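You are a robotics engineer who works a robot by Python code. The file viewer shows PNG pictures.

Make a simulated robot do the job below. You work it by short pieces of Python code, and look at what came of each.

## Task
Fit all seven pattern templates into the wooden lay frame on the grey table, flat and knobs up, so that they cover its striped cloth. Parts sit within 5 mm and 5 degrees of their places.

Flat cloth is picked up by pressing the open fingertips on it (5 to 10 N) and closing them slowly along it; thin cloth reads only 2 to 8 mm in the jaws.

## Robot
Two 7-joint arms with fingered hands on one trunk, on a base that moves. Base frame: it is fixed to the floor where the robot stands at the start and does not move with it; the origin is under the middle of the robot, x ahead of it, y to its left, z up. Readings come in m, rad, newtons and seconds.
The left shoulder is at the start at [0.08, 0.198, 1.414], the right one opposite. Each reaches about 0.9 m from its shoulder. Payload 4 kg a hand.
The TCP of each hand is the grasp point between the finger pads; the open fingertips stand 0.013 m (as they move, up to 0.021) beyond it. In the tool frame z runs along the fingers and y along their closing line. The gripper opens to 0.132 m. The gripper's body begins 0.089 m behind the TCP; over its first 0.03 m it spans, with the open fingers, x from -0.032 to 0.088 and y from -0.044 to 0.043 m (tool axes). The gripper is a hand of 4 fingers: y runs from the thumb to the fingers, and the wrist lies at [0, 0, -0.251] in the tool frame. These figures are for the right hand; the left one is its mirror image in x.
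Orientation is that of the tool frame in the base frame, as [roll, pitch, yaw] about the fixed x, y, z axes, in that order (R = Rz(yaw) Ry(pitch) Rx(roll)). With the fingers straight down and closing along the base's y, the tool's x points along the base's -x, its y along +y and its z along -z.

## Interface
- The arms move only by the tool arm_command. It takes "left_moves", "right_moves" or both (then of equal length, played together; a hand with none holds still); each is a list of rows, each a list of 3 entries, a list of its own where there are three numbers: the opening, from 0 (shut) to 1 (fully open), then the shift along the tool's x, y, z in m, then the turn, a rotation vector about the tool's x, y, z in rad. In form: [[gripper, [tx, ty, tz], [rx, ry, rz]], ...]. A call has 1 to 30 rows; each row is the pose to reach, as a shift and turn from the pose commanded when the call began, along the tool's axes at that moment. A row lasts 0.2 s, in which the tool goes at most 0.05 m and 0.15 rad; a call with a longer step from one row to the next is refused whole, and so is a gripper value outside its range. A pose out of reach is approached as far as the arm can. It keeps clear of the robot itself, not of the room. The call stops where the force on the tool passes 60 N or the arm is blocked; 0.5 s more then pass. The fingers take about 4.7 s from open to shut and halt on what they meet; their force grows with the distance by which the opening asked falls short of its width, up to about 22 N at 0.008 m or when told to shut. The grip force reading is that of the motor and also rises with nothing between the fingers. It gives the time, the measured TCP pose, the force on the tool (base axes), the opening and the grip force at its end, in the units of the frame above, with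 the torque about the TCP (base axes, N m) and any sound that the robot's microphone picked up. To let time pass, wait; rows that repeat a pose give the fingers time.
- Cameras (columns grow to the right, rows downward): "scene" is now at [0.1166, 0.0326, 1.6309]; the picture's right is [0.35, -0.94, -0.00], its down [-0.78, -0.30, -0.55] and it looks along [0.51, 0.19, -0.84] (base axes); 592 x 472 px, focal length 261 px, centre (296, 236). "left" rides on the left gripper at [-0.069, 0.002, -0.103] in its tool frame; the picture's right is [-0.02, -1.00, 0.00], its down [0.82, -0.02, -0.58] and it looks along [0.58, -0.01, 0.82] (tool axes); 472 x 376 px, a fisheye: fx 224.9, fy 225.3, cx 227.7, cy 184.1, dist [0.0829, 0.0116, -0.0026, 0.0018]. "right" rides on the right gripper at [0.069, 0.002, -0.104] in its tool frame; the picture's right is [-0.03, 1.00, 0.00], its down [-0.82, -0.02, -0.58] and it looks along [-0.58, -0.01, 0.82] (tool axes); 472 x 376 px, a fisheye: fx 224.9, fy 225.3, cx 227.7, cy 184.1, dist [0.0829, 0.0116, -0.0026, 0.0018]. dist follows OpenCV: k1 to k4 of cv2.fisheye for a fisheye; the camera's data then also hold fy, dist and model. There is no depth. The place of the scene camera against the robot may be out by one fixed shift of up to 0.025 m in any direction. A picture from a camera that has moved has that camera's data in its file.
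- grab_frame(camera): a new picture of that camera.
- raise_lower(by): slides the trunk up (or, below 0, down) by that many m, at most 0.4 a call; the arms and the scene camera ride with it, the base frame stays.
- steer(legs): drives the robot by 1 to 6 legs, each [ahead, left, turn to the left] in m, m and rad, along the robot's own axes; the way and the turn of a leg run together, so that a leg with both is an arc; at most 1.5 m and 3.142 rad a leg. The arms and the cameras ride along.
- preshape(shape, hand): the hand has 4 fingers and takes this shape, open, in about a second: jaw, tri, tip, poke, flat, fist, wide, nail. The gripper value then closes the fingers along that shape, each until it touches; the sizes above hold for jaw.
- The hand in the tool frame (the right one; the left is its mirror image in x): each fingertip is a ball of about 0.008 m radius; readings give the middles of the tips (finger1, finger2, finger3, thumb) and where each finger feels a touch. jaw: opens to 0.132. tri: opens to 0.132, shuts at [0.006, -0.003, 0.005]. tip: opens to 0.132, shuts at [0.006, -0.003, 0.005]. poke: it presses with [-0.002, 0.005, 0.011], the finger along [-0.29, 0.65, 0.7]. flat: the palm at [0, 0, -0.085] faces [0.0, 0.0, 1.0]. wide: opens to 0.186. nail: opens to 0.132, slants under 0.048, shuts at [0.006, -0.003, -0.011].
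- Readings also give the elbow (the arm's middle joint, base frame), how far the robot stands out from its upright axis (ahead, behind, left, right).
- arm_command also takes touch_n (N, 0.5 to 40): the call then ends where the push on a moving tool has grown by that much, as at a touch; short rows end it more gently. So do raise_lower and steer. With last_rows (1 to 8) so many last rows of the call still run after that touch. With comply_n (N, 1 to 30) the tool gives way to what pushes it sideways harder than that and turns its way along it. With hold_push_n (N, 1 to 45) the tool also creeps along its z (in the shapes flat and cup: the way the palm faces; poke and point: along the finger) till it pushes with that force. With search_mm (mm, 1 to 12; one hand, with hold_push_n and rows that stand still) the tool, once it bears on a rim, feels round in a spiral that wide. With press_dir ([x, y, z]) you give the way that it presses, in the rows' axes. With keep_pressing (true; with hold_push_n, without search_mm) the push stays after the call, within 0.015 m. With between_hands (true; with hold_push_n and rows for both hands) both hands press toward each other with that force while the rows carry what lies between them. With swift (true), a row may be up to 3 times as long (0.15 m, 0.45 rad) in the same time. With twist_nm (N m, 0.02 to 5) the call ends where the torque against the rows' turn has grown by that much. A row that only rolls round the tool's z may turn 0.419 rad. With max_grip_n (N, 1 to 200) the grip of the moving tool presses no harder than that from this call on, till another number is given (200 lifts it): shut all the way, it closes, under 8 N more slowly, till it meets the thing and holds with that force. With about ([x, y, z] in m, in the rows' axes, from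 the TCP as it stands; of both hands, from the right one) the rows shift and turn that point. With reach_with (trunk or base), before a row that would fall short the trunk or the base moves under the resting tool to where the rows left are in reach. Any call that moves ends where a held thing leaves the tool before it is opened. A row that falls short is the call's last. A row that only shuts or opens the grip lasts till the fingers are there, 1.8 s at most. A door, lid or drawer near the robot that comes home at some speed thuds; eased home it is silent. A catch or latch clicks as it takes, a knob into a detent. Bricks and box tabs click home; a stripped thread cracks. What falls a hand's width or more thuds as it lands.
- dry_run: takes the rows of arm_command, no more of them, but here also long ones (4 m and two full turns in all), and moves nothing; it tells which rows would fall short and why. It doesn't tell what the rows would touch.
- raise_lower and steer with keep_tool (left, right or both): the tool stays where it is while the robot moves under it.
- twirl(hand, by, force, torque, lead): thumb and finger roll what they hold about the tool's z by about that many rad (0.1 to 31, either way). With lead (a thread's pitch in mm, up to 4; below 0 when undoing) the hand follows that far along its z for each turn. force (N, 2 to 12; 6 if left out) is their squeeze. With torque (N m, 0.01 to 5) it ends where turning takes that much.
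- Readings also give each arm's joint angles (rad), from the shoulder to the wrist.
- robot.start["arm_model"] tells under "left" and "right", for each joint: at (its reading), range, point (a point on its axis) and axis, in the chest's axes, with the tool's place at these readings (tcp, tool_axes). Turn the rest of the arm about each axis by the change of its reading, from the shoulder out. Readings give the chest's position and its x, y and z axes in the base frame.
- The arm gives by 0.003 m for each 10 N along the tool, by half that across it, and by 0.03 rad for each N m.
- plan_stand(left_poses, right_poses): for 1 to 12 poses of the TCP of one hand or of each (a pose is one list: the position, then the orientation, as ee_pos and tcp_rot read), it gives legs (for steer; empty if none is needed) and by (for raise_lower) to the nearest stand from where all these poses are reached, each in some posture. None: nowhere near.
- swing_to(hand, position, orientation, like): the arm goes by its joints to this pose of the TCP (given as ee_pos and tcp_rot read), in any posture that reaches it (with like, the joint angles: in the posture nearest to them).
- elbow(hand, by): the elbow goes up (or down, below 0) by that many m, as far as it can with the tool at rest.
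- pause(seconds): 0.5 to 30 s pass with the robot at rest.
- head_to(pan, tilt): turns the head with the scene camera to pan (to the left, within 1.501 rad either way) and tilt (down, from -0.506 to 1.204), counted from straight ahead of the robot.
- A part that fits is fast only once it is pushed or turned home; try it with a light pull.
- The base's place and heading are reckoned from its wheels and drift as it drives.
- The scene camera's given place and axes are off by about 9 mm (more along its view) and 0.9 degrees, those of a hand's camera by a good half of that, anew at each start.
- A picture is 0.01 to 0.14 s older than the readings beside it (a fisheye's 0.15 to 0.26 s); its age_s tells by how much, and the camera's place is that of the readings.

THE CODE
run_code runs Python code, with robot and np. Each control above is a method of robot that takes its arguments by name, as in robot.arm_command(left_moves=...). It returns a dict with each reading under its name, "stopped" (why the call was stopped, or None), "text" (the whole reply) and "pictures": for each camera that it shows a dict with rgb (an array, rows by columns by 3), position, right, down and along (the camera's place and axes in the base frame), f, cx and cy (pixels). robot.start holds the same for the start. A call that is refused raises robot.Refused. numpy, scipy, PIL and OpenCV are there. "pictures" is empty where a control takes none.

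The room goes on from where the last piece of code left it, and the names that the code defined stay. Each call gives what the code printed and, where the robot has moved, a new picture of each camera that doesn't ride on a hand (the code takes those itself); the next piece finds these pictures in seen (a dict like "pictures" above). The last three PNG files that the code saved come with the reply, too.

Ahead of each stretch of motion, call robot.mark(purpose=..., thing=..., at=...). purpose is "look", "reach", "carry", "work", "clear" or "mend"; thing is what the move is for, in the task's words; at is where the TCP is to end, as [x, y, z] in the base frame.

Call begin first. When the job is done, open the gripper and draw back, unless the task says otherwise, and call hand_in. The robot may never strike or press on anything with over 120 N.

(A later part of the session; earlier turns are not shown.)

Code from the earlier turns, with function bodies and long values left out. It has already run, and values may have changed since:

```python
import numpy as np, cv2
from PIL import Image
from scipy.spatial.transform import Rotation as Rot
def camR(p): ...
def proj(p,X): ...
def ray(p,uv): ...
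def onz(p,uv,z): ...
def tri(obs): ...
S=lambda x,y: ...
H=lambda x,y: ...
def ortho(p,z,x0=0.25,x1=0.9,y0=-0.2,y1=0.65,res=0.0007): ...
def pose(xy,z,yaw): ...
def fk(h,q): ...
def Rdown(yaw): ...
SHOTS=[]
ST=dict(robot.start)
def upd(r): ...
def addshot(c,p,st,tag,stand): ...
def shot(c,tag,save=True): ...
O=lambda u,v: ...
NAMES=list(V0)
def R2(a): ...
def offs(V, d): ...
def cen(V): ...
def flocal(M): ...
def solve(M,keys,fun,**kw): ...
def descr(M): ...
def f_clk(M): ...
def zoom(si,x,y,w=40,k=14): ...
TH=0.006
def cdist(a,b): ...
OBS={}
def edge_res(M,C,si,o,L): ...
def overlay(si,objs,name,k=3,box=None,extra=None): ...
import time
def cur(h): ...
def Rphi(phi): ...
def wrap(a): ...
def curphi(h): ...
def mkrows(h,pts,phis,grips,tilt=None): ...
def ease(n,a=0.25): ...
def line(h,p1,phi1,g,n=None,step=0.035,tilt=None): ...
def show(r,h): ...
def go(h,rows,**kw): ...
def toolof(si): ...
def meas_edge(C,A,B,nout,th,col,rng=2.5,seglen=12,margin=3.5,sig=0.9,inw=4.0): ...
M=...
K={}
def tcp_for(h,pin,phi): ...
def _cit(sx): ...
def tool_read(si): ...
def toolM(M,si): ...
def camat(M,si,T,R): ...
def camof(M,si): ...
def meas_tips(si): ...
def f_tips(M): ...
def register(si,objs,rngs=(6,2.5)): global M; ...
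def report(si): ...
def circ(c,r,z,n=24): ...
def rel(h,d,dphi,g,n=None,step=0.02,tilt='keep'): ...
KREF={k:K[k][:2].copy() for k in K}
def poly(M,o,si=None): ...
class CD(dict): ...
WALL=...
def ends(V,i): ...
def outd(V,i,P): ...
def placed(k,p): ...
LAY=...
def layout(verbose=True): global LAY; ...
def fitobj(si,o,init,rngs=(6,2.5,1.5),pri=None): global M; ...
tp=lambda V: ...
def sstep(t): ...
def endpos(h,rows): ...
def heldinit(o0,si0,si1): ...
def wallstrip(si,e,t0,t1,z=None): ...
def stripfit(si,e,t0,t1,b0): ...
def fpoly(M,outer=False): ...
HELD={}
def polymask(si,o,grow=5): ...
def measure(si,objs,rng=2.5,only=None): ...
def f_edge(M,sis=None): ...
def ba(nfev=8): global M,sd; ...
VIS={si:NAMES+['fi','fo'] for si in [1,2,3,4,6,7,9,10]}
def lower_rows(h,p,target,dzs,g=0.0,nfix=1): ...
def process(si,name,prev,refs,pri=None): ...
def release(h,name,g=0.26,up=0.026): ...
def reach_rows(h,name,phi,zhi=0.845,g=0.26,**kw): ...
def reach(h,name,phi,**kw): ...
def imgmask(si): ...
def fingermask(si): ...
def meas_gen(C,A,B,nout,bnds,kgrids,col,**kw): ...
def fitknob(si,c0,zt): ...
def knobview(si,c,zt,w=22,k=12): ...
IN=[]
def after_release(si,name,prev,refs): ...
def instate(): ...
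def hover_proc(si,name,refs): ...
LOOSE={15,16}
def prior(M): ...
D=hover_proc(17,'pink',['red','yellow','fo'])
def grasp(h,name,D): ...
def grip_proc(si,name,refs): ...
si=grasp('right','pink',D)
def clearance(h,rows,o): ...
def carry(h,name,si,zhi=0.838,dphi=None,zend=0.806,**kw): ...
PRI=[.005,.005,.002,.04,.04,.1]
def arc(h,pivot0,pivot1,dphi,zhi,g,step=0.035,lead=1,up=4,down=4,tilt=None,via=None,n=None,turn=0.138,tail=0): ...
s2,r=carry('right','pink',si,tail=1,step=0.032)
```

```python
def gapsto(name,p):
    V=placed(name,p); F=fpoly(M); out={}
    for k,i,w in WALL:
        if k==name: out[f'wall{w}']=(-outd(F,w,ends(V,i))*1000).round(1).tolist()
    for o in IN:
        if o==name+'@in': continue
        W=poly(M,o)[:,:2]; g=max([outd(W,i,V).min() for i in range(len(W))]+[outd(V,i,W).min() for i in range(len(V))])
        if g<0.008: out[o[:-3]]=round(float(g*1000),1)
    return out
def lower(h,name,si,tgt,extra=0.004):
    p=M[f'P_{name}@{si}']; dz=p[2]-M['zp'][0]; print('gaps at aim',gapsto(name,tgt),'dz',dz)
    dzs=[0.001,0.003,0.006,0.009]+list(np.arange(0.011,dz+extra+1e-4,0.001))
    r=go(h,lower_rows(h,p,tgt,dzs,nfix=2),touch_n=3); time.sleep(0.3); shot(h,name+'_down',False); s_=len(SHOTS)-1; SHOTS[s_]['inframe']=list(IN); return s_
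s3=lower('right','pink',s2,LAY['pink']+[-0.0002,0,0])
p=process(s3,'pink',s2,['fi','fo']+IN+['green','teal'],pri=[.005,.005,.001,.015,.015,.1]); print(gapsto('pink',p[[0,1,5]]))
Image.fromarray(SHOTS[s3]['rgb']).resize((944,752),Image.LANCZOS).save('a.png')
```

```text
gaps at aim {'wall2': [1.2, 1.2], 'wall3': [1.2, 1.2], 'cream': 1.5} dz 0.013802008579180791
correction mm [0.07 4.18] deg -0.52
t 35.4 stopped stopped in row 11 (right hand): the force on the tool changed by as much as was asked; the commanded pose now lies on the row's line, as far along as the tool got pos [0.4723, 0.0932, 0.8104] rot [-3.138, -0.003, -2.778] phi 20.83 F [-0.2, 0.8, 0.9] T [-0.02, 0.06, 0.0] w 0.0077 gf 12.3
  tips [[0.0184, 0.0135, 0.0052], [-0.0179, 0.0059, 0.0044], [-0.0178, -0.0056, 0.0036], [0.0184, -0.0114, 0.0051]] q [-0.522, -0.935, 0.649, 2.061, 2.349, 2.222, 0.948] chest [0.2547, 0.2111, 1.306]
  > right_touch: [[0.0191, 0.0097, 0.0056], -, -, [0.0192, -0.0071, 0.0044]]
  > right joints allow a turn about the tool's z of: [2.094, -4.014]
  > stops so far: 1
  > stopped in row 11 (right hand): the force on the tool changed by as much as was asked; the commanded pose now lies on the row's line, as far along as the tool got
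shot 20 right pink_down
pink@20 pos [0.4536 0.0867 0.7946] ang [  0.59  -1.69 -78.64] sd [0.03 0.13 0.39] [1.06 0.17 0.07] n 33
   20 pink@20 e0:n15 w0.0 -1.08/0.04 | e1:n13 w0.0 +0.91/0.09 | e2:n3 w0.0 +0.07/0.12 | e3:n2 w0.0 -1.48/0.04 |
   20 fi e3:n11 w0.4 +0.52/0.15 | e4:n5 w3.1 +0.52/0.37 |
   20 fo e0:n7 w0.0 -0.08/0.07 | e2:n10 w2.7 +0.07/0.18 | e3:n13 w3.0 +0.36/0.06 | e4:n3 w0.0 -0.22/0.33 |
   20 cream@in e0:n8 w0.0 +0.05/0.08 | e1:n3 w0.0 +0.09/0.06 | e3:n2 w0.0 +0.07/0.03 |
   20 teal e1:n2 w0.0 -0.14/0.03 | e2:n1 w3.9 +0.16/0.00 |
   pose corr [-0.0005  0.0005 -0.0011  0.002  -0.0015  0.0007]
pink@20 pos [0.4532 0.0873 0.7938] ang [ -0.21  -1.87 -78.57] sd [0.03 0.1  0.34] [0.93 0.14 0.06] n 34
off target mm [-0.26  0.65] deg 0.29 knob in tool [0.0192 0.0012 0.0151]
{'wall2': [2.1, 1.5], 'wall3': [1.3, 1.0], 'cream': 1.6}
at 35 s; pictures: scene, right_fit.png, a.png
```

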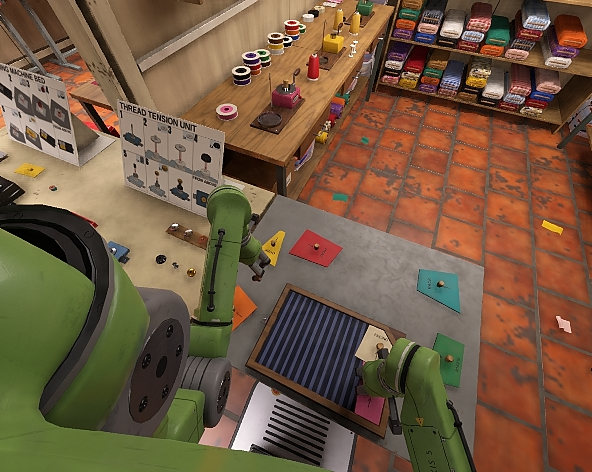

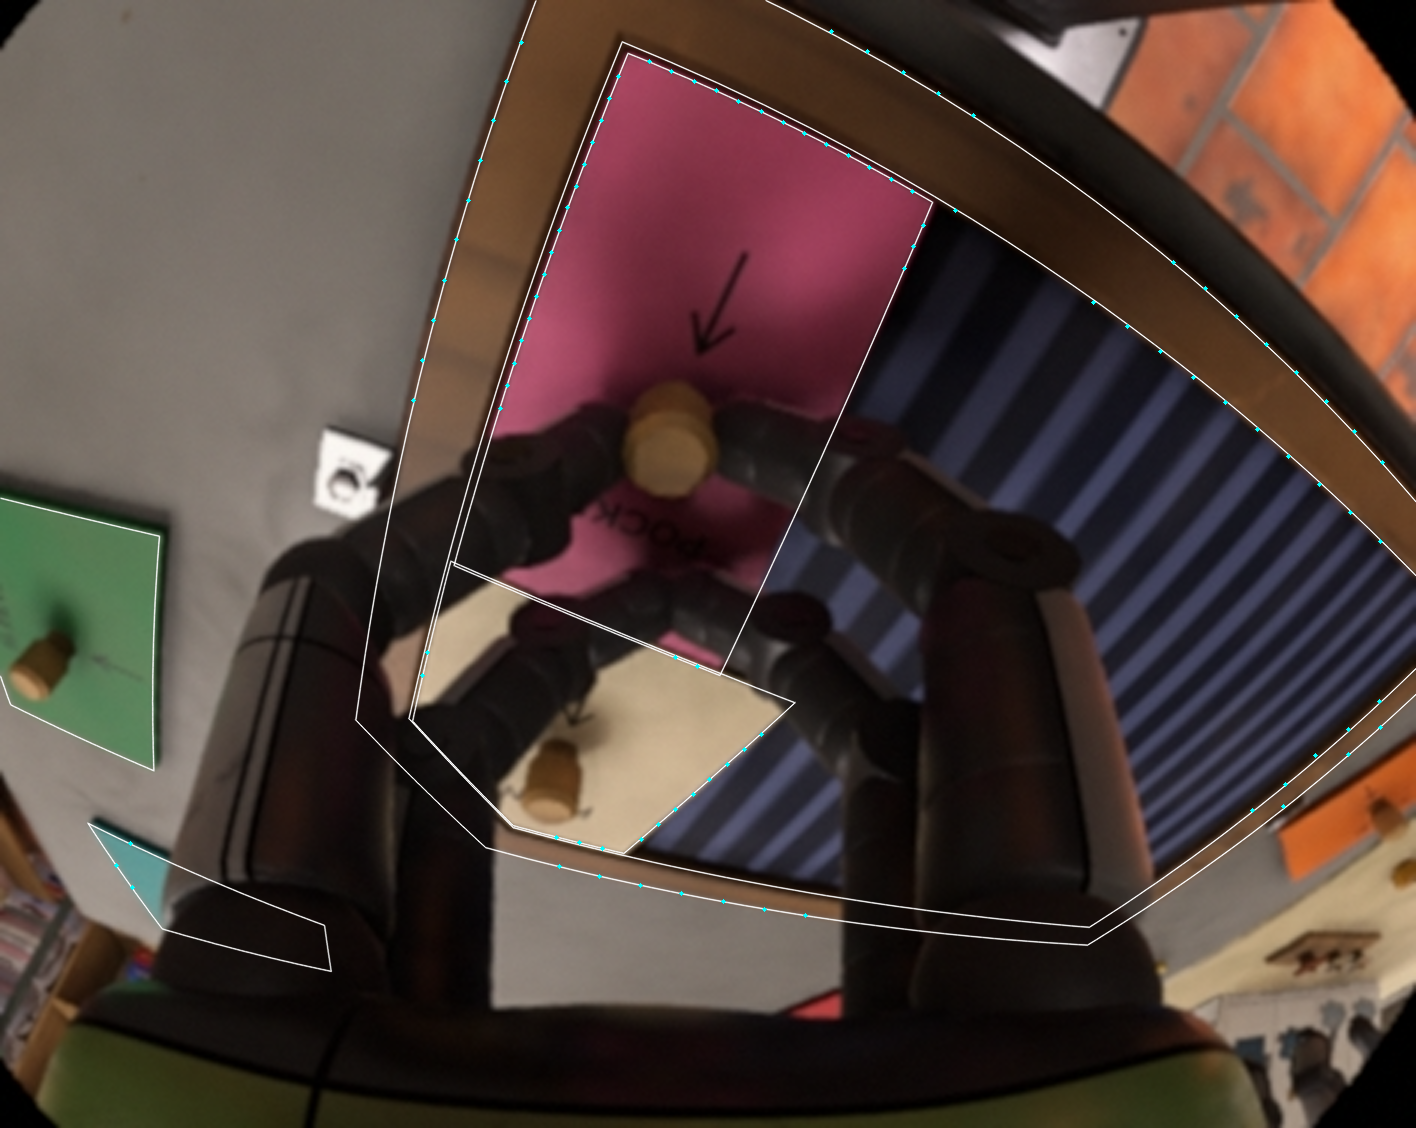

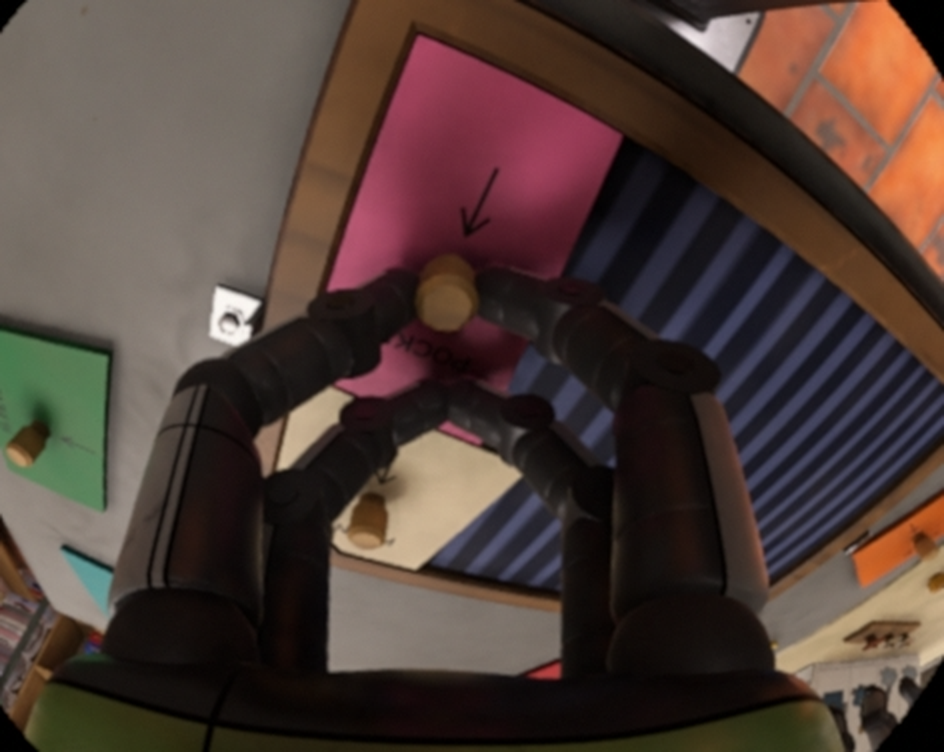

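```python
_meas=measure
def measure(si,objs,rng=2.5,only=None):
    _meas(si,objs,rng,only)
    for o in objs:
        if '@' not in o: continue
        oth=[(poly(M,q)[:,:2]*1000).astype(np.float32) for q in SHOTS[si].get('inframe',[]) if q.split('@')[0]!=o.split('@')[0]]
        OBS[(si,o)]=[d for d in OBS[(si,o)] if d['P'][2]>M['zp'][0]+0.007 or all(cv2.pointPolygonTest(W,tuple(d['P'][:2]*1000),True)<-5 for W in oth)]
release('right','pink'); d=shot('right','pink_released',False); sr=len(SHOTS)-1; LOOSE.add(sr); Image.fromarray(d['rgb']).resize((944,752),Image.LANCZOS).save('rel.png')
reach('right','teal',90,step=0.04,zhi=0.85); time.sleep(0.3); shot('right','teal_hover',False); sh=len(SHOTS)-1
after_release(sr,'pink',s3,['fi','fo','green','teal','orange'])
D=hover_proc(sh,'teal',['red','green','fo']+IN); overlay(sh,VIS[sh],'a.png')
```

```text
t 37.9 stopped None pos [0.4709, 0.0923, 0.8359] rot [-3.138, -0.003, -2.778] phi 20.83 F [-0.1, -0.1, -0.2] T [-0.02, -0.01, 0.01] w 0.0343 gf 0.0
  tips [[0.0183, 0.0248, 0.0059], [-0.0179, 0.0245, 0.005], [-0.0173, -0.0248, 0.0048], [0.0186, -0.0252, 0.005]] q [-0.52, -0.955, 0.688, 2.119, 2.262, 2.354, 0.857] chest [0.2548, 0.2111, 1.3055]
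  > right joints allow a turn about the tool's z of: [2.269, -3.84]
  > stops so far: 1
shot 21 right pink_released
12 every row is in reach
t 40.8 stopped None pos [0.8023, -0.0346, 0.8304] rot [-3.138, 0.008, -1.578] phi 89.59 F [0.8, 0.0, 0.6] T [0.0, -0.01, -0.02] w 0.0343 gf 0.0
  tips [[0.0183, 0.0248, 0.0059], [-0.0179, 0.0245, 0.005], [-0.0173, -0.0248, 0.0048], [0.0186, -0.0252, 0.005]] q [0.115, 0.035, 0.869, 0.852, 2.382, 2.185, -0.869] chest [0.2563, 0.2107, 1.305]
  > right joints allow a turn about the tool's z of: [4.014, -2.269]
  > stops so far: 1
shot 22 right teal_hover
   21 fi e0:n3 w2.6 -1.62/0.03 | e3:n13 w0.3 +0.45/0.21 | e4:n4 w2.9 +0.66/0.40 |
   21 fo e0:n8 w0.0 -0.11/0.09 | e2:n9 w2.8 +0.13/0.12 | e3:n17 w2.9 +0.28/0.08 | e4:n4 w0.0 -0.10/0.04 |
   21 green e2:n3 w3.7 +0.27/0.04 |
   21 teal e1:n1 w0.0 -0.23/0.00 | e2:n1 w3.6 +0.18/0.00 |
   21 orange e0:n1 w0.8 -0.43/0.00 | e1:n7 w3.7 +0.20/0.08 | e3:n4 w0.0 +0.12/0.16 |
   21 cream@in e0:n8 w0.0 +0.07/0.08 | e1:n3 w0.0 +0.06/0.05 | e4:n1 w3.9 -0.24/0.00 |
   pose corr [ 0.0002 -0.0004 -0.0004  0.0034 -0.0034 -0.0003]
pink@in pos [0.4533 0.0872] ang [-78.66] sd [0.03 0.02] [0.04] n 38
   22 teal e0:n12 w0.0 -0.08/0.08 | e1:n24 w0.0 -0.01/0.09 | e2:n14 w0.0 -0.09/0.11 | e3:n6 w0.0 +0.28/0.16 |
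   22 red e0:n1 w1.1 +0.45/0.00 | e1:n5 w3.3 -0.12/0.06 | e2:n2 w0.0 -0.61/0.08 |
   22 green e0:n11 w5.5 -0.08/0.03 | e1:n2 w0.0 +0.00/0.08 | e3:n8 w0.0 -0.11/0.04 |
   22 fo e1:n3 w4.7 +0.46/0.03 | e2:n1 w10.1 +0.17/0.00 |
   22 cream@in e0:n1 w0.0 -0.13/0.00 | e2:n3 w4.6 -0.01/0.09 | e3:n3 w3.5 -0.15/0.06 |
   22 pink@in e2:n4 w0.0 -0.01/0.05 |
   pose corr [-0.0004 -0.0014  0.0003 -0.0009 -0.0004 -0.0004]
BA rms 0.656 2113 tips 0.53
   fpose [ 0.5119  0.2114 -0.0693] [0.0003 0.0003 0.0012]
   fdim [0.2122 0.3224 0.0414 0.0414 0.015 ] [0.0003 0.0004 0.0003 0.0002 0.0001]
   zt [0.7854] [0.0004]
   zf [0.7945] [0.0004]
   zp [0.7931] [0.0004]
   c_left [-0.0063 -0.0001  0.0002 -0.0004 -0.0039 -0.0088] [0.0003 0.0003 0.0005 0.0017 0.0014 0.0013]
   c_right [ 0.0023 -0.0013 -0.0021 -0.0002  0.0049 -0.0065] [0.0002 0.0002 0.0004 0.0007 0.0009 0.001 ]
BA rms 0.656 2116 tips 0.53
   fpose [ 0.5119  0.2114 -0.0692] [0.0003 0.0003 0.0012]
   fdim [0.2122 0.3223 0.0414 0.0414 0.015 ] [0.0003 0.0004 0.0003 0.0002 0.0001]
   zt [0.7854] [0.0004]
   zf [0.7945] [0.0004]
   zp [0.7931] [0.0004]
   c_left [-0.0063 -0.0001  0.0002 -0.0005 -0.0039 -0.0088] [0.0003 0.0003 0.0005 0.0017 0.0014 0.0013]
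   c_right [ 0.0023 -0.0013 -0.0021 -0.0002  0.0049 -0.0066] [0.0002 0.0002 0.0004 0.0007 0.0009 0.001 ]
   22 teal e0:n12 w0.0 -0.01/0.04 | e1:n24 w0.0 +0.00/0.06 | e2:n15 w0.0 -0.01/0.06 | e3:n6 w0.0 +0.05/0.05 |
   22 red e0:n1 w1.1 -0.03/0.00 | e1:n5 w3.3 -0.09/0.04 | e2:n2 w0.0 -0.22/0.10 |
   22 green e0:n11 w5.5 -0.01/0.03 | e1:n2 w0.0 -0.04/0.10 | e3:n8 w0.0 -0.03/0.05 |
   22 fo e1:n3 w4.7 +0.26/0.02 | e2:n2 w10.3 +0.04/0.00 |
   22 cream@in e0:n1 w0.0 -0.19/0.00 | e2:n4 w4.6 +0.03/0.14 | e3:n3 w3.5 -0.07/0.04 |
   22 pink@in e2:n4 w0.0 +0.01/0.04 |
   pose corr [-0.0003 -0.0008  0.     -0.0003  0.0013  0.0007]
knob [ 0.8008 -0.0503] was [ 0.8012 -0.0513  0.8052]
   cream@in off mm [-0.45 -0.15] deg 0.25
   pink@in off mm [0.04 0.73] deg 0.21
descent [-0.0011  0.0029 -0.0269] gaps [0.9096 1.8847]
at 41 s; pictures: scene, rel.png, knob.png, a.png
```

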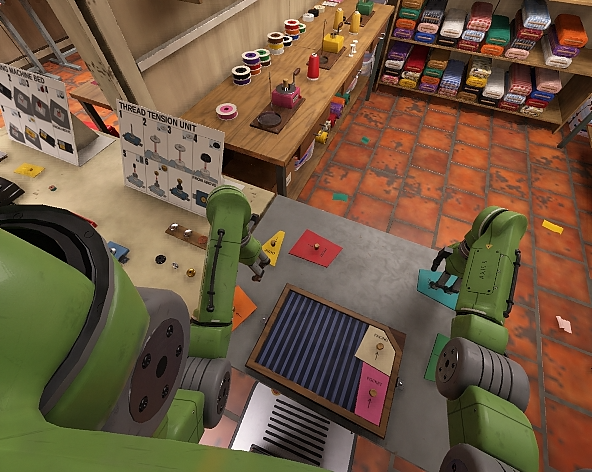

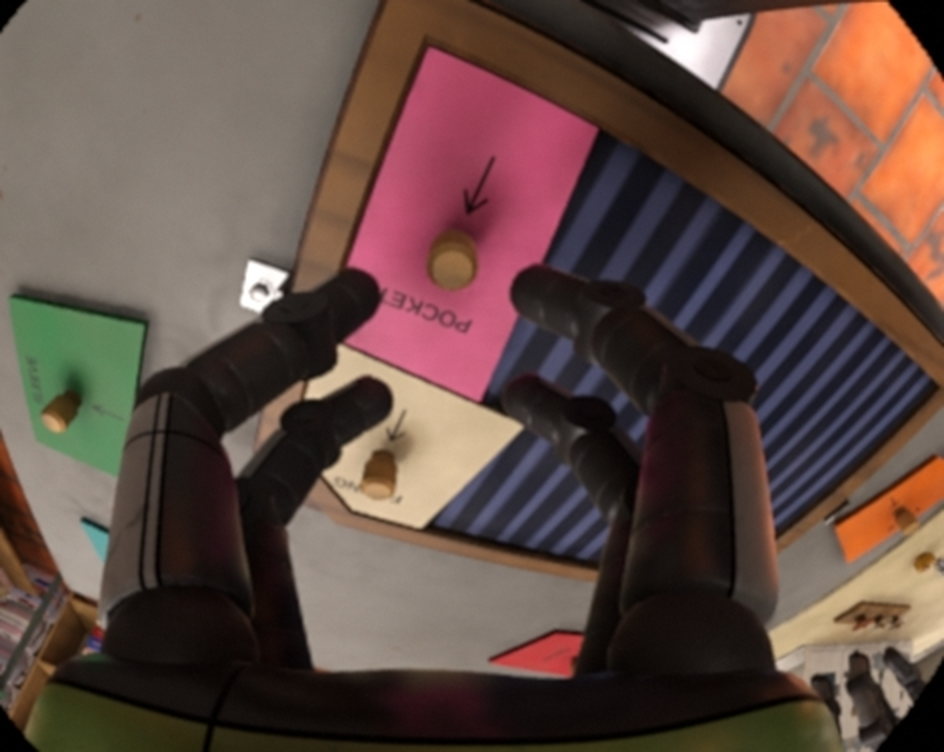

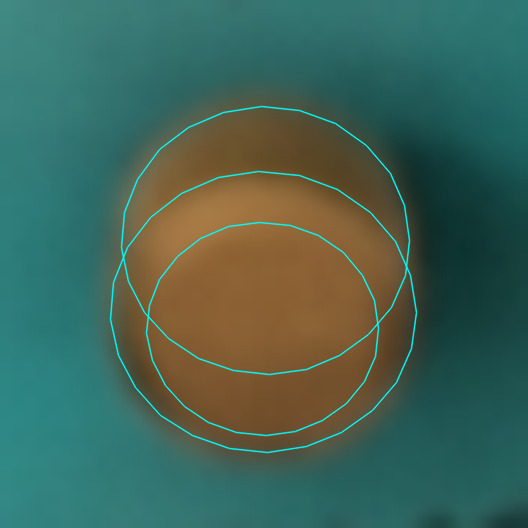

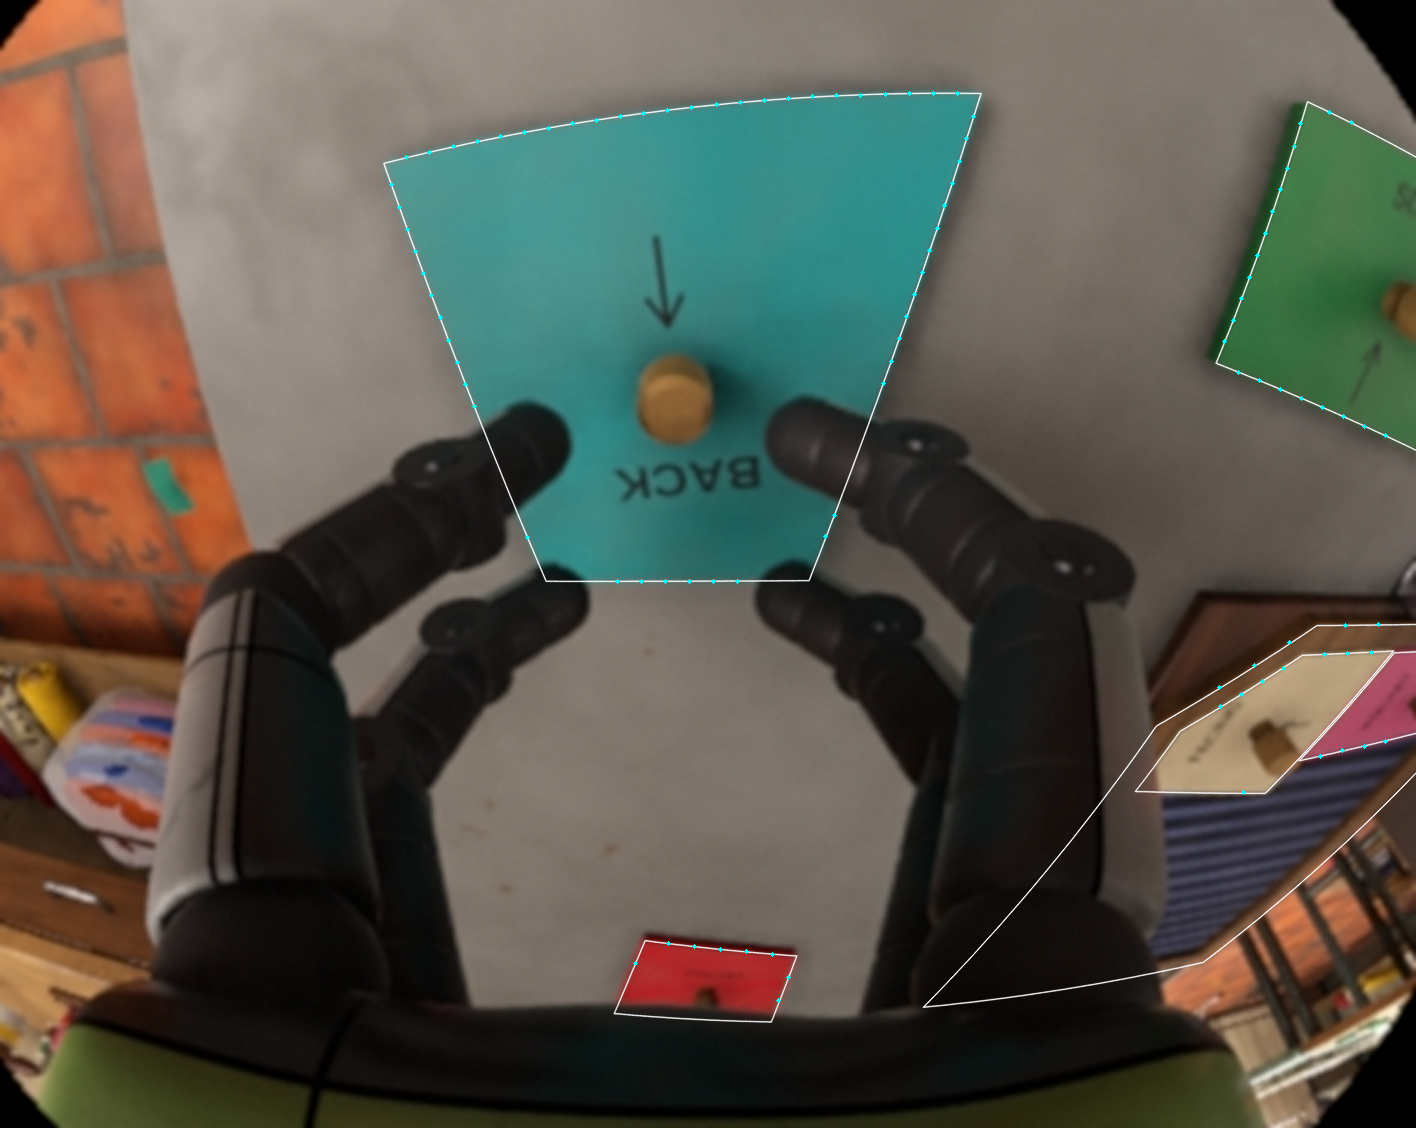

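```python
si=grasp('right','teal',D); p=grip_proc(si,'teal',['red','green','fo']+IN)
assert ST['right_grip_force']>5 and np.linalg.norm(p[:2]-KREF['teal'])<0.004
s2,r=carry('right','teal',si,tail=1,step=0.032)
SHOTS[s2]['inframe']=list(IN); process(s2,'teal',si,['fi','fo']+IN+['green','orange','red','yellow'],pri=[.005,.005,.001,.02,.02,.1]);
```

```text
t 43.6 stopped None pos [0.8007, -0.032, 0.8039] rot [-3.138, 0.008, -1.578] phi 89.59 F [0.4, -0.2, -0.1] T [0.03, 0.0, -0.01] w 0.0083 gf 12.2
  tips [[0.018, 0.0133, 0.0049], [-0.0173, 0.0055, 0.0041], [-0.0181, -0.0051, 0.0036], [0.0184, -0.0137, 0.0055]] q [0.108, 0.049, 0.794, 0.855, 2.435, 2.094, -0.81] chest [0.2565, 0.2106, 1.305]
  > right_touch: [[0.0191, 0.0077, 0.0053], -, -, [0.0183, -0.0077, 0.0048]]
  > right joints allow a turn about the tool's z of: [3.84, -2.269]
  > stops so far: 1
shot 23 right teal_grip
   23 red e1:n6 w3.6 -0.02/0.03 |
   23 green e0:n10 w6.8 +0.01/0.05 | e3:n5 w0.0 +0.01/0.05 |
   23 fo e1:n4 w5.3 +0.11/0.07 | e2:n1 w12.3 +0.01/0.00 | e3:n1 w0.0 +0.68/0.00 |
   23 cream@in e0:n2 w0.0 -0.11/0.05 | e2:n6 w5.1 -0.05/0.21 | e3:n2 w4.2 -0.09/0.05 |
   23 pink@in e2:n2 w0.0 +0.03/0.00 |
   pose corr [-0.0001 -0.0005 -0.0003 -0.0006 -0.0009  0.    ]
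teal@23 pos [ 0.8007 -0.0504  0.7859] ang [ 0.15 -0.25  1.59] sd [0.21 0.03 0.08] [0.13 0.42 0.02] n 58
knob in tool [ 0.0181 -0.0002  0.0176]
18 every row is in reach clearance (0.0125, 'pink@in', np.float64(15.2))
t 47.5 stopped None pos [0.4795, 0.1657, 0.8257] rot [-3.136, 0.004, 2.951] phi -10.92 F [-0.2, -0.1, -1.1] T [-0.02, -0.05, 0.02] w 0.0083 gf 12.7
  tips [[0.018, 0.0133, 0.0049], [-0.0173, 0.0055, 0.0041], [-0.0181, -0.0051, 0.0036], [0.0184, -0.0137, 0.0055]] q [-0.819, -0.613, 0.449, 2.115, 2.11, 2.55, 1.56] chest [0.2554, 0.2115, 1.3064]
  > right_touch: [[0.0184, 0.0073, 0.0048], -, -, [0.0177, -0.0082, 0.0052]]
  > right joints allow a turn about the tool's z of: [1.571, -4.887]
  > stops so far: 1
shot 24 right teal_over
teal@24 pos [0.4612 0.1687 0.8075] ang [ -0.4   -0.33 -98.53] sd [0.02 0.24 0.09] [0.46 0.15 0.03] n 54
   24 teal@24 e0:n13 w0.0 +2.30/0.11 | e1:n26 w0.0 +0.48/0.06 | e2:n15 w0.0 +1.22/0.20 |
   24 fi e0:n1 w2.8 -0.38/0.00 | e3:n7 w0.3 +0.19/0.07 | e4:n8 w3.3 +0.32/0.07 |
   24 fo e0:n1 w0.0 -0.27/0.00 | e2:n9 w0.0 -0.47/0.06 | e3:n8 w3.4 +0.28/0.06 | e4:n5 w0.0 +0.20/0.06 |
   24 cream@in e0:n3 w0.6 +0.18/0.05 | e1:n2 w0.0 -0.08/0.05 |
   24 pink@in e0:n13 w0.0 +0.06/0.03 | e1:n6 w0.0 -0.04/0.04 |
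   24 green e2:n1 w2.6 -0.00/0.00 |
   24 yellow e1:n5 w3.1 +0.03/0.05 | e2:n3 w3.4 +0.23/0.04 | e3:n4 w0.0 +0.16/0.15 |
   pose corr [-0.0002 -0.0003  0.0024 -0.     -0.0001 -0.0004]
teal@24 pos [0.4611 0.1685 0.8099] ang [ -0.41  -0.36 -98.54] sd [0.02 0.24 0.09] [0.46 0.15 0.03] n 54
off target mm [-1.11 -0.3 ] deg 0.57 knob in tool [ 0.018  -0.0001  0.0175]
at 48 s; pictures: scene, right.png, right_fit.png
```

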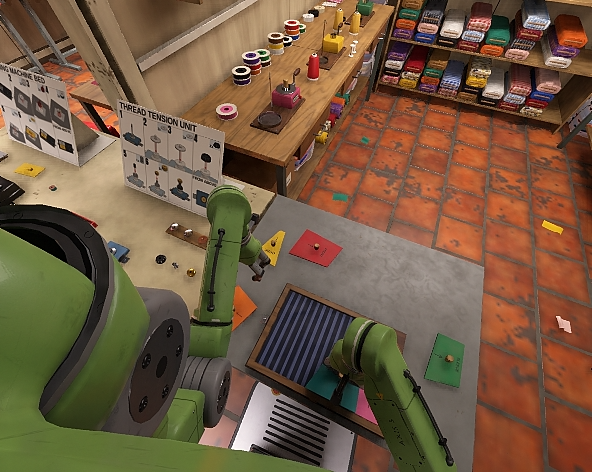

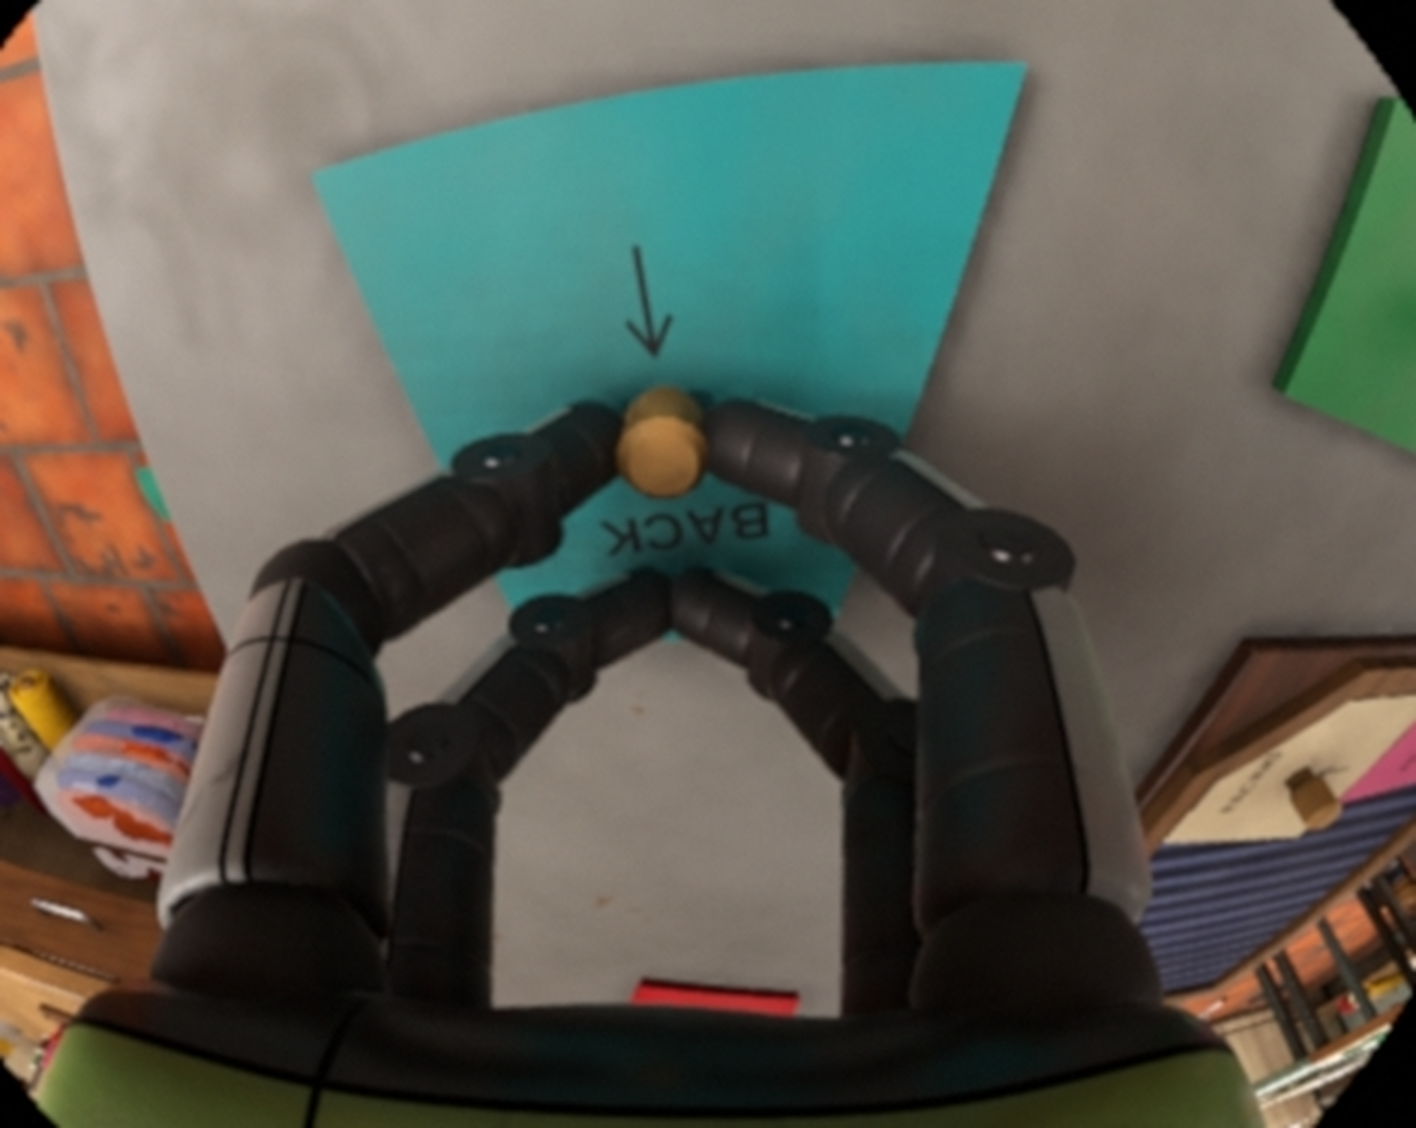

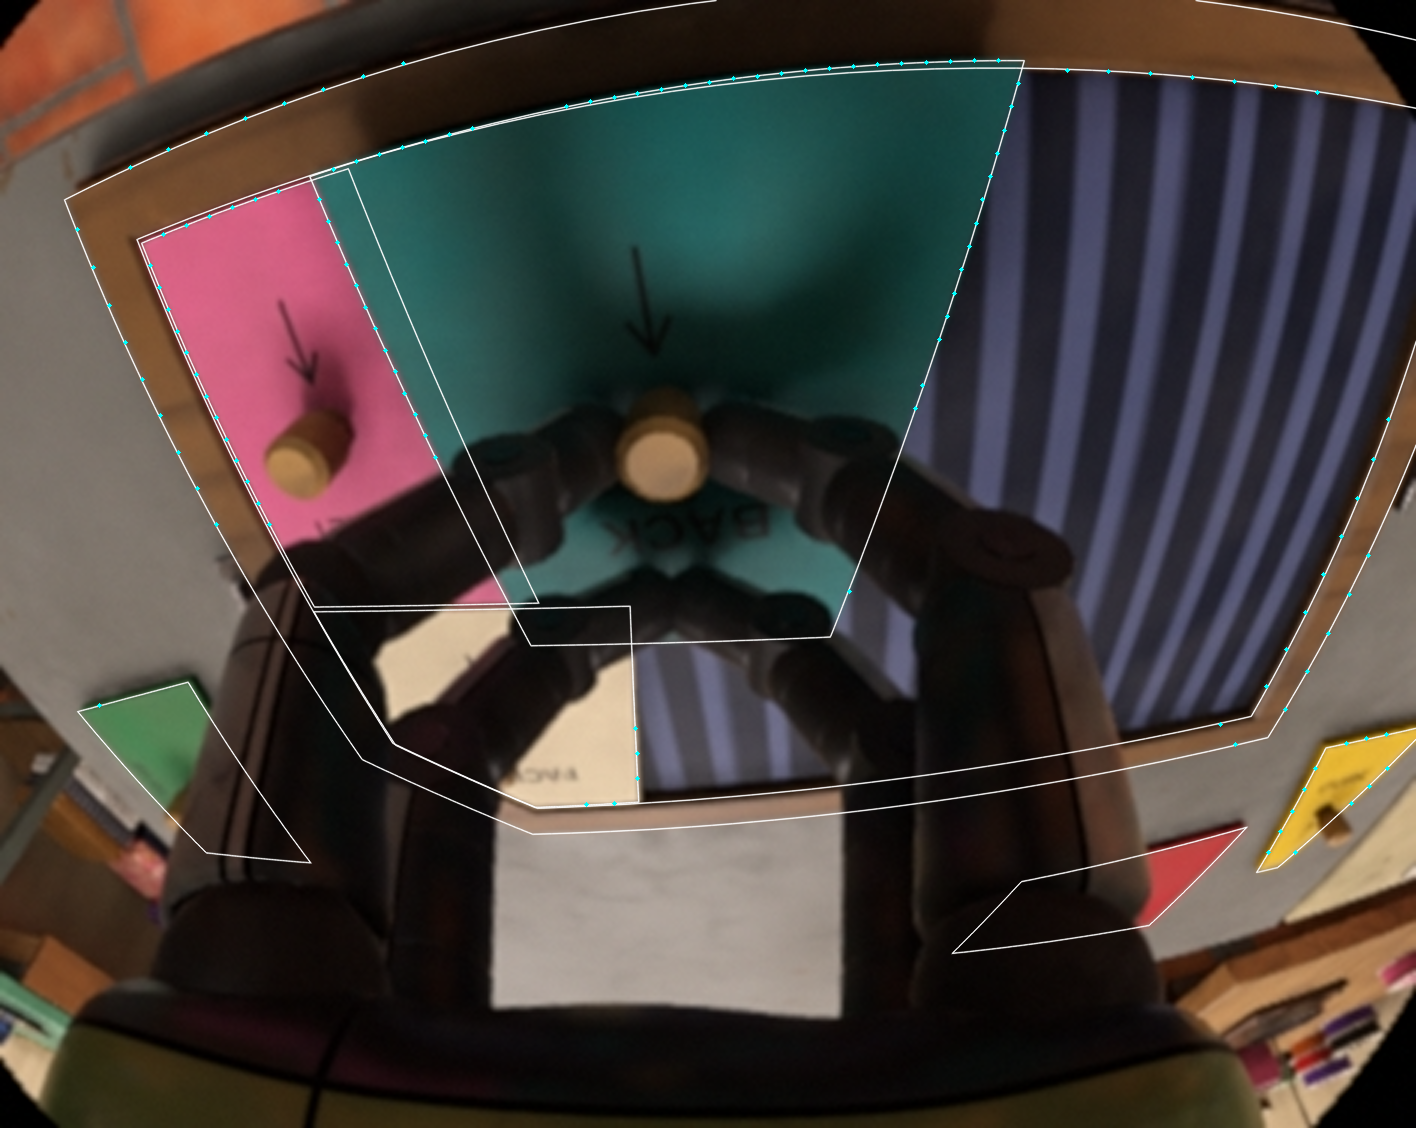

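```python
s3=lower('right','teal',s2,LAY['teal']+[-0.0001,0.0003,0.001])
p=process(s3,'teal',s2,['fi','fo']+IN+['green','yellow'],pri=[.005,.005,.001,.015,.015,.1]); print(gapsto('teal',p[[0,1,5]]))
Image.fromarray(SHOTS[s3]['rgb']).resize((944,752),Image.LANCZOS).save('right_fit.png')
```

```text
gaps at aim {'wall3': [1.3, 0.9], 'cream': 1.6, 'pink': 1.4} dz 0.016748213426451497
correction mm [1.01 0.6 ] deg -0.51
t 49.7 stopped stopped in row 9 (right hand): the force on the tool changed by as much as was asked; the commanded pose now lies on the row's line, as far along as the tool got pos [0.4805, 0.1659, 0.8106] rot [-3.137, 0.002, 2.942] phi -11.44 F [-0.5, -0.3, 1.4] T [0.0, 0.01, -0.02] w 0.0083 gf 11.9
  tips [[0.018, 0.0133, 0.0049], [-0.0173, 0.0055, 0.0041], [-0.0181, -0.0051, 0.0036], [0.0184, -0.0137, 0.0055]] q [-0.81, -0.583, 0.391, 2.108, 2.169, 2.475, 1.618] chest [0.2553, 0.2115, 1.3064]
  > right_touch: [[0.0191, 0.0075, 0.0051], -, -, [0.0172, -0.0076, 0.0058]]
  > right joints allow a turn about the tool's z of: [1.396, -4.887]
  > stops so far: 1
  > stopped in row 9 (right hand): the force on the tool changed by as much as was asked; the commanded pose now lies on the row's line, as far along as the tool got
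shot 25 right teal_down
teal@25 pos [0.4631 0.1691 0.7939] ang [ -0.28  -0.17 -99.08] sd [0.05 0.58 1.  ] [0.76 0.44 0.05] n 23
   25 teal@25 e1:n15 w0.0 +0.09/0.16 | e2:n8 w0.0 +0.31/0.30 |
   25 fi e3:n8 w0.5 +0.27/0.16 | e4:n6 w3.4 +0.37/0.04 |
   25 fo e0:n1 w0.0 -0.26/0.00 | e2:n9 w0.0 -0.61/0.07 | e3:n10 w3.4 +0.23/0.03 | e4:n4 w0.0 +0.21/0.04 |
   25 cream@in e0:n4 w0.8 +0.14/0.12 | e1:n4 w0.0 -0.04/0.12 |
   25 pink@in e0:n14 w0.0 +0.08/0.04 | e1:n9 w0.0 -0.01/0.04 |
   25 green e2:n1 w2.9 +0.03/0.00 |
   25 yellow e1:n5 w3.3 -0.02/0.08 | e2:n2 w3.7 +0.10/0.05 | e3:n2 w0.0 +0.24/0.15 |
   pose corr [-0.      0.0006 -0.0006  0.      0.0001  0.0022]
teal@25 pos [0.463  0.1697 0.7932] ang [ -0.28  -0.16 -98.95] sd [0.05 0.58 1.  ] [0.76 0.43 0.05] n 23
off target mm [0.84 0.9 ] deg 0.16 knob in tool [ 0.0181 -0.0001  0.0175]
{'wall3': [2.3, 1.7], 'cream': 0.8, 'pink': 2.0}
at 50 s; pictures: scene, right_fit.png
```

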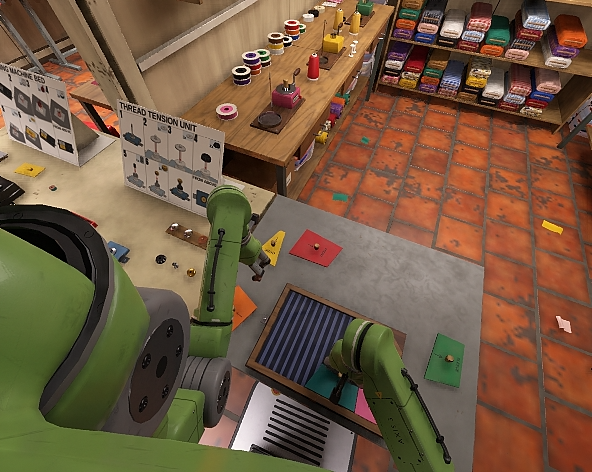

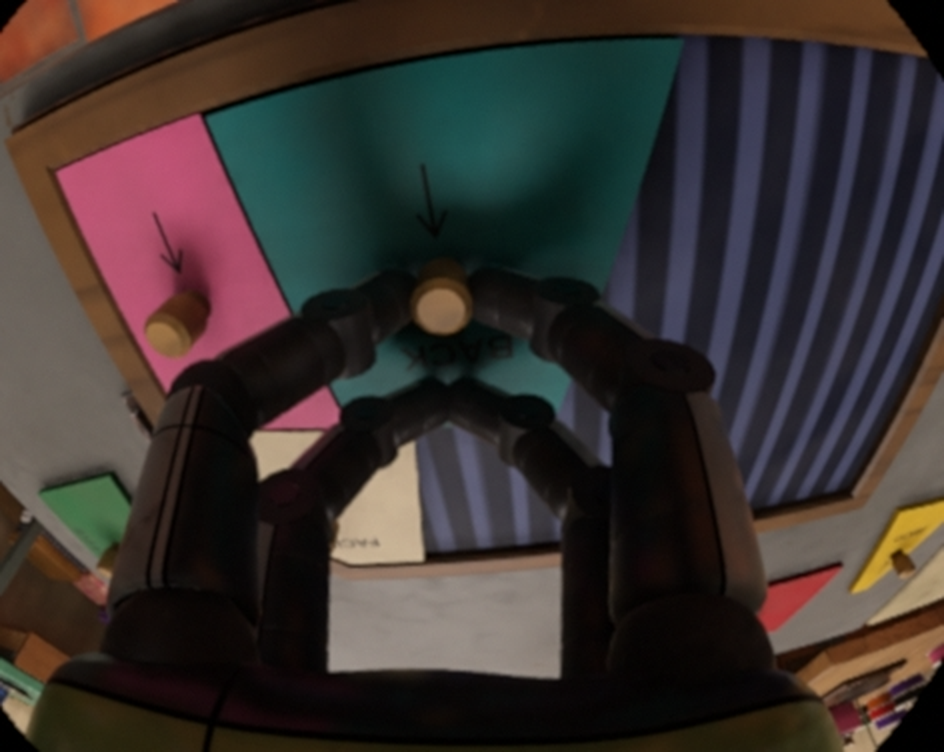

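```python
for x,y in [(0.53,0.5),(0.48,0.5),(0.44,0.5),(0.40,0.5),(0.45,0.6)]:
    print((x,y),robot.dry_run(left_moves=line('left',[x,y,0.803],np.radians(-30),0.26))['text'].split('left fingertips')[0])
    print('    ',robot.plan_stand(left_poses=[[x,y,0.803,np.pi,0,np.pi-0.5]])['text'].replace('\n',' '))
```

```text
(0.53, 0.5) every row is in reach

     legs: [] by: 0.0
(0.48, 0.5) left hand would fall short: row 5, 6 (row 5: the arm would meet the robot's body; short by 0.026 m and 0.087 rad; no clear posture reaches the last pose from here; it does with the base 0.0 m ahead and 0.1 to the left; it does with the tool turned by [-0.07, 0.244, 0.0] rad about the base axes; with reach_with the robot looks for a place from which the rows are in reach)

     legs: [[-0.075, 0.0, 0.0]] by: 0.0
(0.44, 0.5) left hand would fall short: row 5, 6, 7, 8 (row 5: the arm would meet the robot's body; short by 0.014 m and 0.035 rad; no clear posture reaches the last pose from here; it does with the base 0.1 m ahead and 0.0 to the left; it does with the tool turned by [-0.14, -0.227, 0.0] rad about the base axes; with reach_with the robot looks for a place from which the rows are in reach)

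     legs: [[0.075, 0.0, 0.0]] by: 0.0
(0.4, 0.5) left hand would fall short: row 5, 6, 7, 8, 9 (row 5: the arm would meet the robot's body; short by 0.019 m and 0.035 rad; no clear posture reaches the last pose from here; it does with the base 0.0 m ahead and 0.1 to the left; it does with the tool turned by [-0.227, 0.14, 0.0] rad about the base axes; with reach_with the robot looks for a place from which the rows are in reach)

     legs: [[0.075, 0.0, 0.0]] by: 0.0
(0.45, 0.6) every row is in reach

     legs: [] by: 0.0
at 50 s; pictures: scene
```

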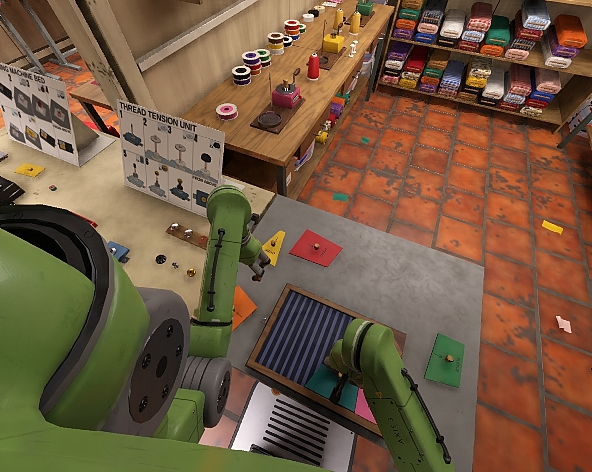

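```python
def release(h,name,g=0.26,up=0.026,snug=None):
    p0=cur(h)[0]; ph=curphi(h); rows=[]
    if snug is not None:
        p0=p0+np.r_[snug[:2],0]; ph=ph+snug[2]; rows=mkrows(h,[p0],[ph],0.0,tilt='keep'); rows+=[[g,rows[0][1],rows[0][2]]]
    else: rows=[[g,[0,0,0],[0,0,0]]]
    robot.mark(purpose='clear',thing=f'{name} pattern template',at=[float(v) for v in p0+[0,0,up]])
    rows+=mkrows(h,[p0+[0,0,up*f] for f in (0.25,0.7,1)],[ph]*3,g,tilt='keep')
    go(h,rows); d=shot(h,name+'_released',False); sr=len(SHOTS)-1; LOOSE.add(sr); Image.fromarray(d['rgb']).resize((944,752),Image.LANCZOS).save('rel.png'); return sr
sr=release('right','teal',snug=[-0.0008,-0.0007,0])
K['green'][:2]=fitknob(7,K['green'],M['zt'][0]); print(K['green'])
Rr=reach_rows('right','green',-20,zhi=0.85,n=20,via=[0.04,0.015]); Lr=reach_rows('left','red',-122,zhi=0.86,n=20,down=8)
t=robot.dry_run(left_moves=Lr,right_moves=Rr)['text']; print(t.splitlines()[0]); assert t.startswith('every row')
robot.mark(purpose='reach',thing='knob of the red pattern template (right hand: over the green one)',at=[float(v) for v in endpos('left',Lr)-[0,0,0.028]])
r=upd(robot.arm_command(left_moves=Lr,right_moves=Rr)); show(r,'right'); show(r,'left'); time.sleep(0.3)
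shot('left','red_hover'); sh=len(SHOTS)-1; shot('right','green_hover'); sg=len(SHOTS)-1
after_release(sr,'teal',s3,['fi','fo','green','yellow','red'])
```

```text
t 52.1 stopped None pos [0.4792, 0.1637, 0.8381] rot [-3.138, 0.004, 2.942] phi -11.44 F [-0.8, -0.6, 0.2] T [0.03, -0.02, -0.01] w 0.0337 gf 0.0
  tips [[0.0176, 0.0247, 0.0058], [-0.0187, 0.0247, 0.0054], [-0.0187, -0.0254, 0.0048], [0.018, -0.0247, 0.0053]] q [-0.81, -0.644, 0.51, 2.117, 2.051, 2.625, 1.499] chest [0.2554, 0.2116, 1.3064]
  > right joints allow a turn about the tool's z of: [1.571, -4.712]
  > stops so far: 1
shot 26 right teal_released
[ 0.5959 -0.0843  0.8052]
every row is in reach
t 57.3 stopped None pos [0.6146, -0.0896, 0.8296] rot [-3.141, -0.007, 2.793] phi -19.97 F [0.5, -0.5, 0.1] T [0.01, 0.05, -0.02] w 0.0337 gf 0.2
  tips [[0.0176, 0.0247, 0.0058], [-0.0187, 0.0247, 0.0054], [-0.0187, -0.0254, 0.0048], [0.018, -0.0247, 0.0053]] q [0.363, -0.534, 0.829, 1.62, 2.173, 2.48, 0.593] chest [0.2576, 0.2101, 1.3081]
  > left joints allow a turn about the tool's z of: [3.491, -2.618]
  > right joints allow a turn about the tool's z of: [2.618, -1.571]
  > stops so far: 1
t 57.3 stopped None pos [0.8023, 0.3515, 0.8322] rot [-3.14, -0.006, 1.012] phi -122.02 F [-0.4, 0.0, 0.5] T [-0.02, -0.03, 0.01] w 0.0322 gf 0.1
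  tips [[-0.0187, 0.0249, 0.0049], [0.0177, 0.0248, 0.0049], [0.0183, -0.0249, 0.005], [-0.018, -0.0243, 0.0057]] q [-0.129, 0.251, 0.361, 1.258, 0.892, -2.382, 0.459] chest [0.2576, 0.2101, 1.3081]
  > left joints allow a turn about the tool's z of: [3.491, -2.618]
  > right joints allow a turn about the tool's z of: [2.618, -1.571]
  > stops so far: 1
shot 27 left red_hover
shot 28 right green_hover
   26 fi e3:n8 w0.3 +0.31/0.11 | e4:n10 w3.2 +0.28/0.12 |
   26 fo e0:n1 w0.0 -0.25/0.00 | e2:n8 w0.0 -0.46/0.08 | e3:n12 w3.3 +0.24/0.05 | e4:n6 w0.0 +0.14/0.11 |
   26 green e2:n1 w2.4 -0.02/0.00 |
   26 yellow e1:n5 w3.0 +0.07/0.05 | e2:n3 w3.3 +0.21/0.05 | e3:n5 w0.0 +0.20/0.13 |
   26 cream@in e0:n7 w0.6 +0.13/0.13 | e1:n3 w0.0 -0.06/0.02 | e2:n1 w0.0 -0.11/0.00 | e3:n1 w0.0 -0.10/0.00 |
   26 pink@in e0:n12 w0.0 +0.09/0.03 | e1:n8 w0.0 -0.02/0.04 |
   pose corr [ 0.0011  0.0017 -0.0026  0.0003 -0.0015  0.0002]
teal@in pos [0.4627 0.1688] ang [-98.99] sd [0.02 0.04] [0.03] n 43
at 57 s; pictures: scene, rel.png, left.png, right.png
```

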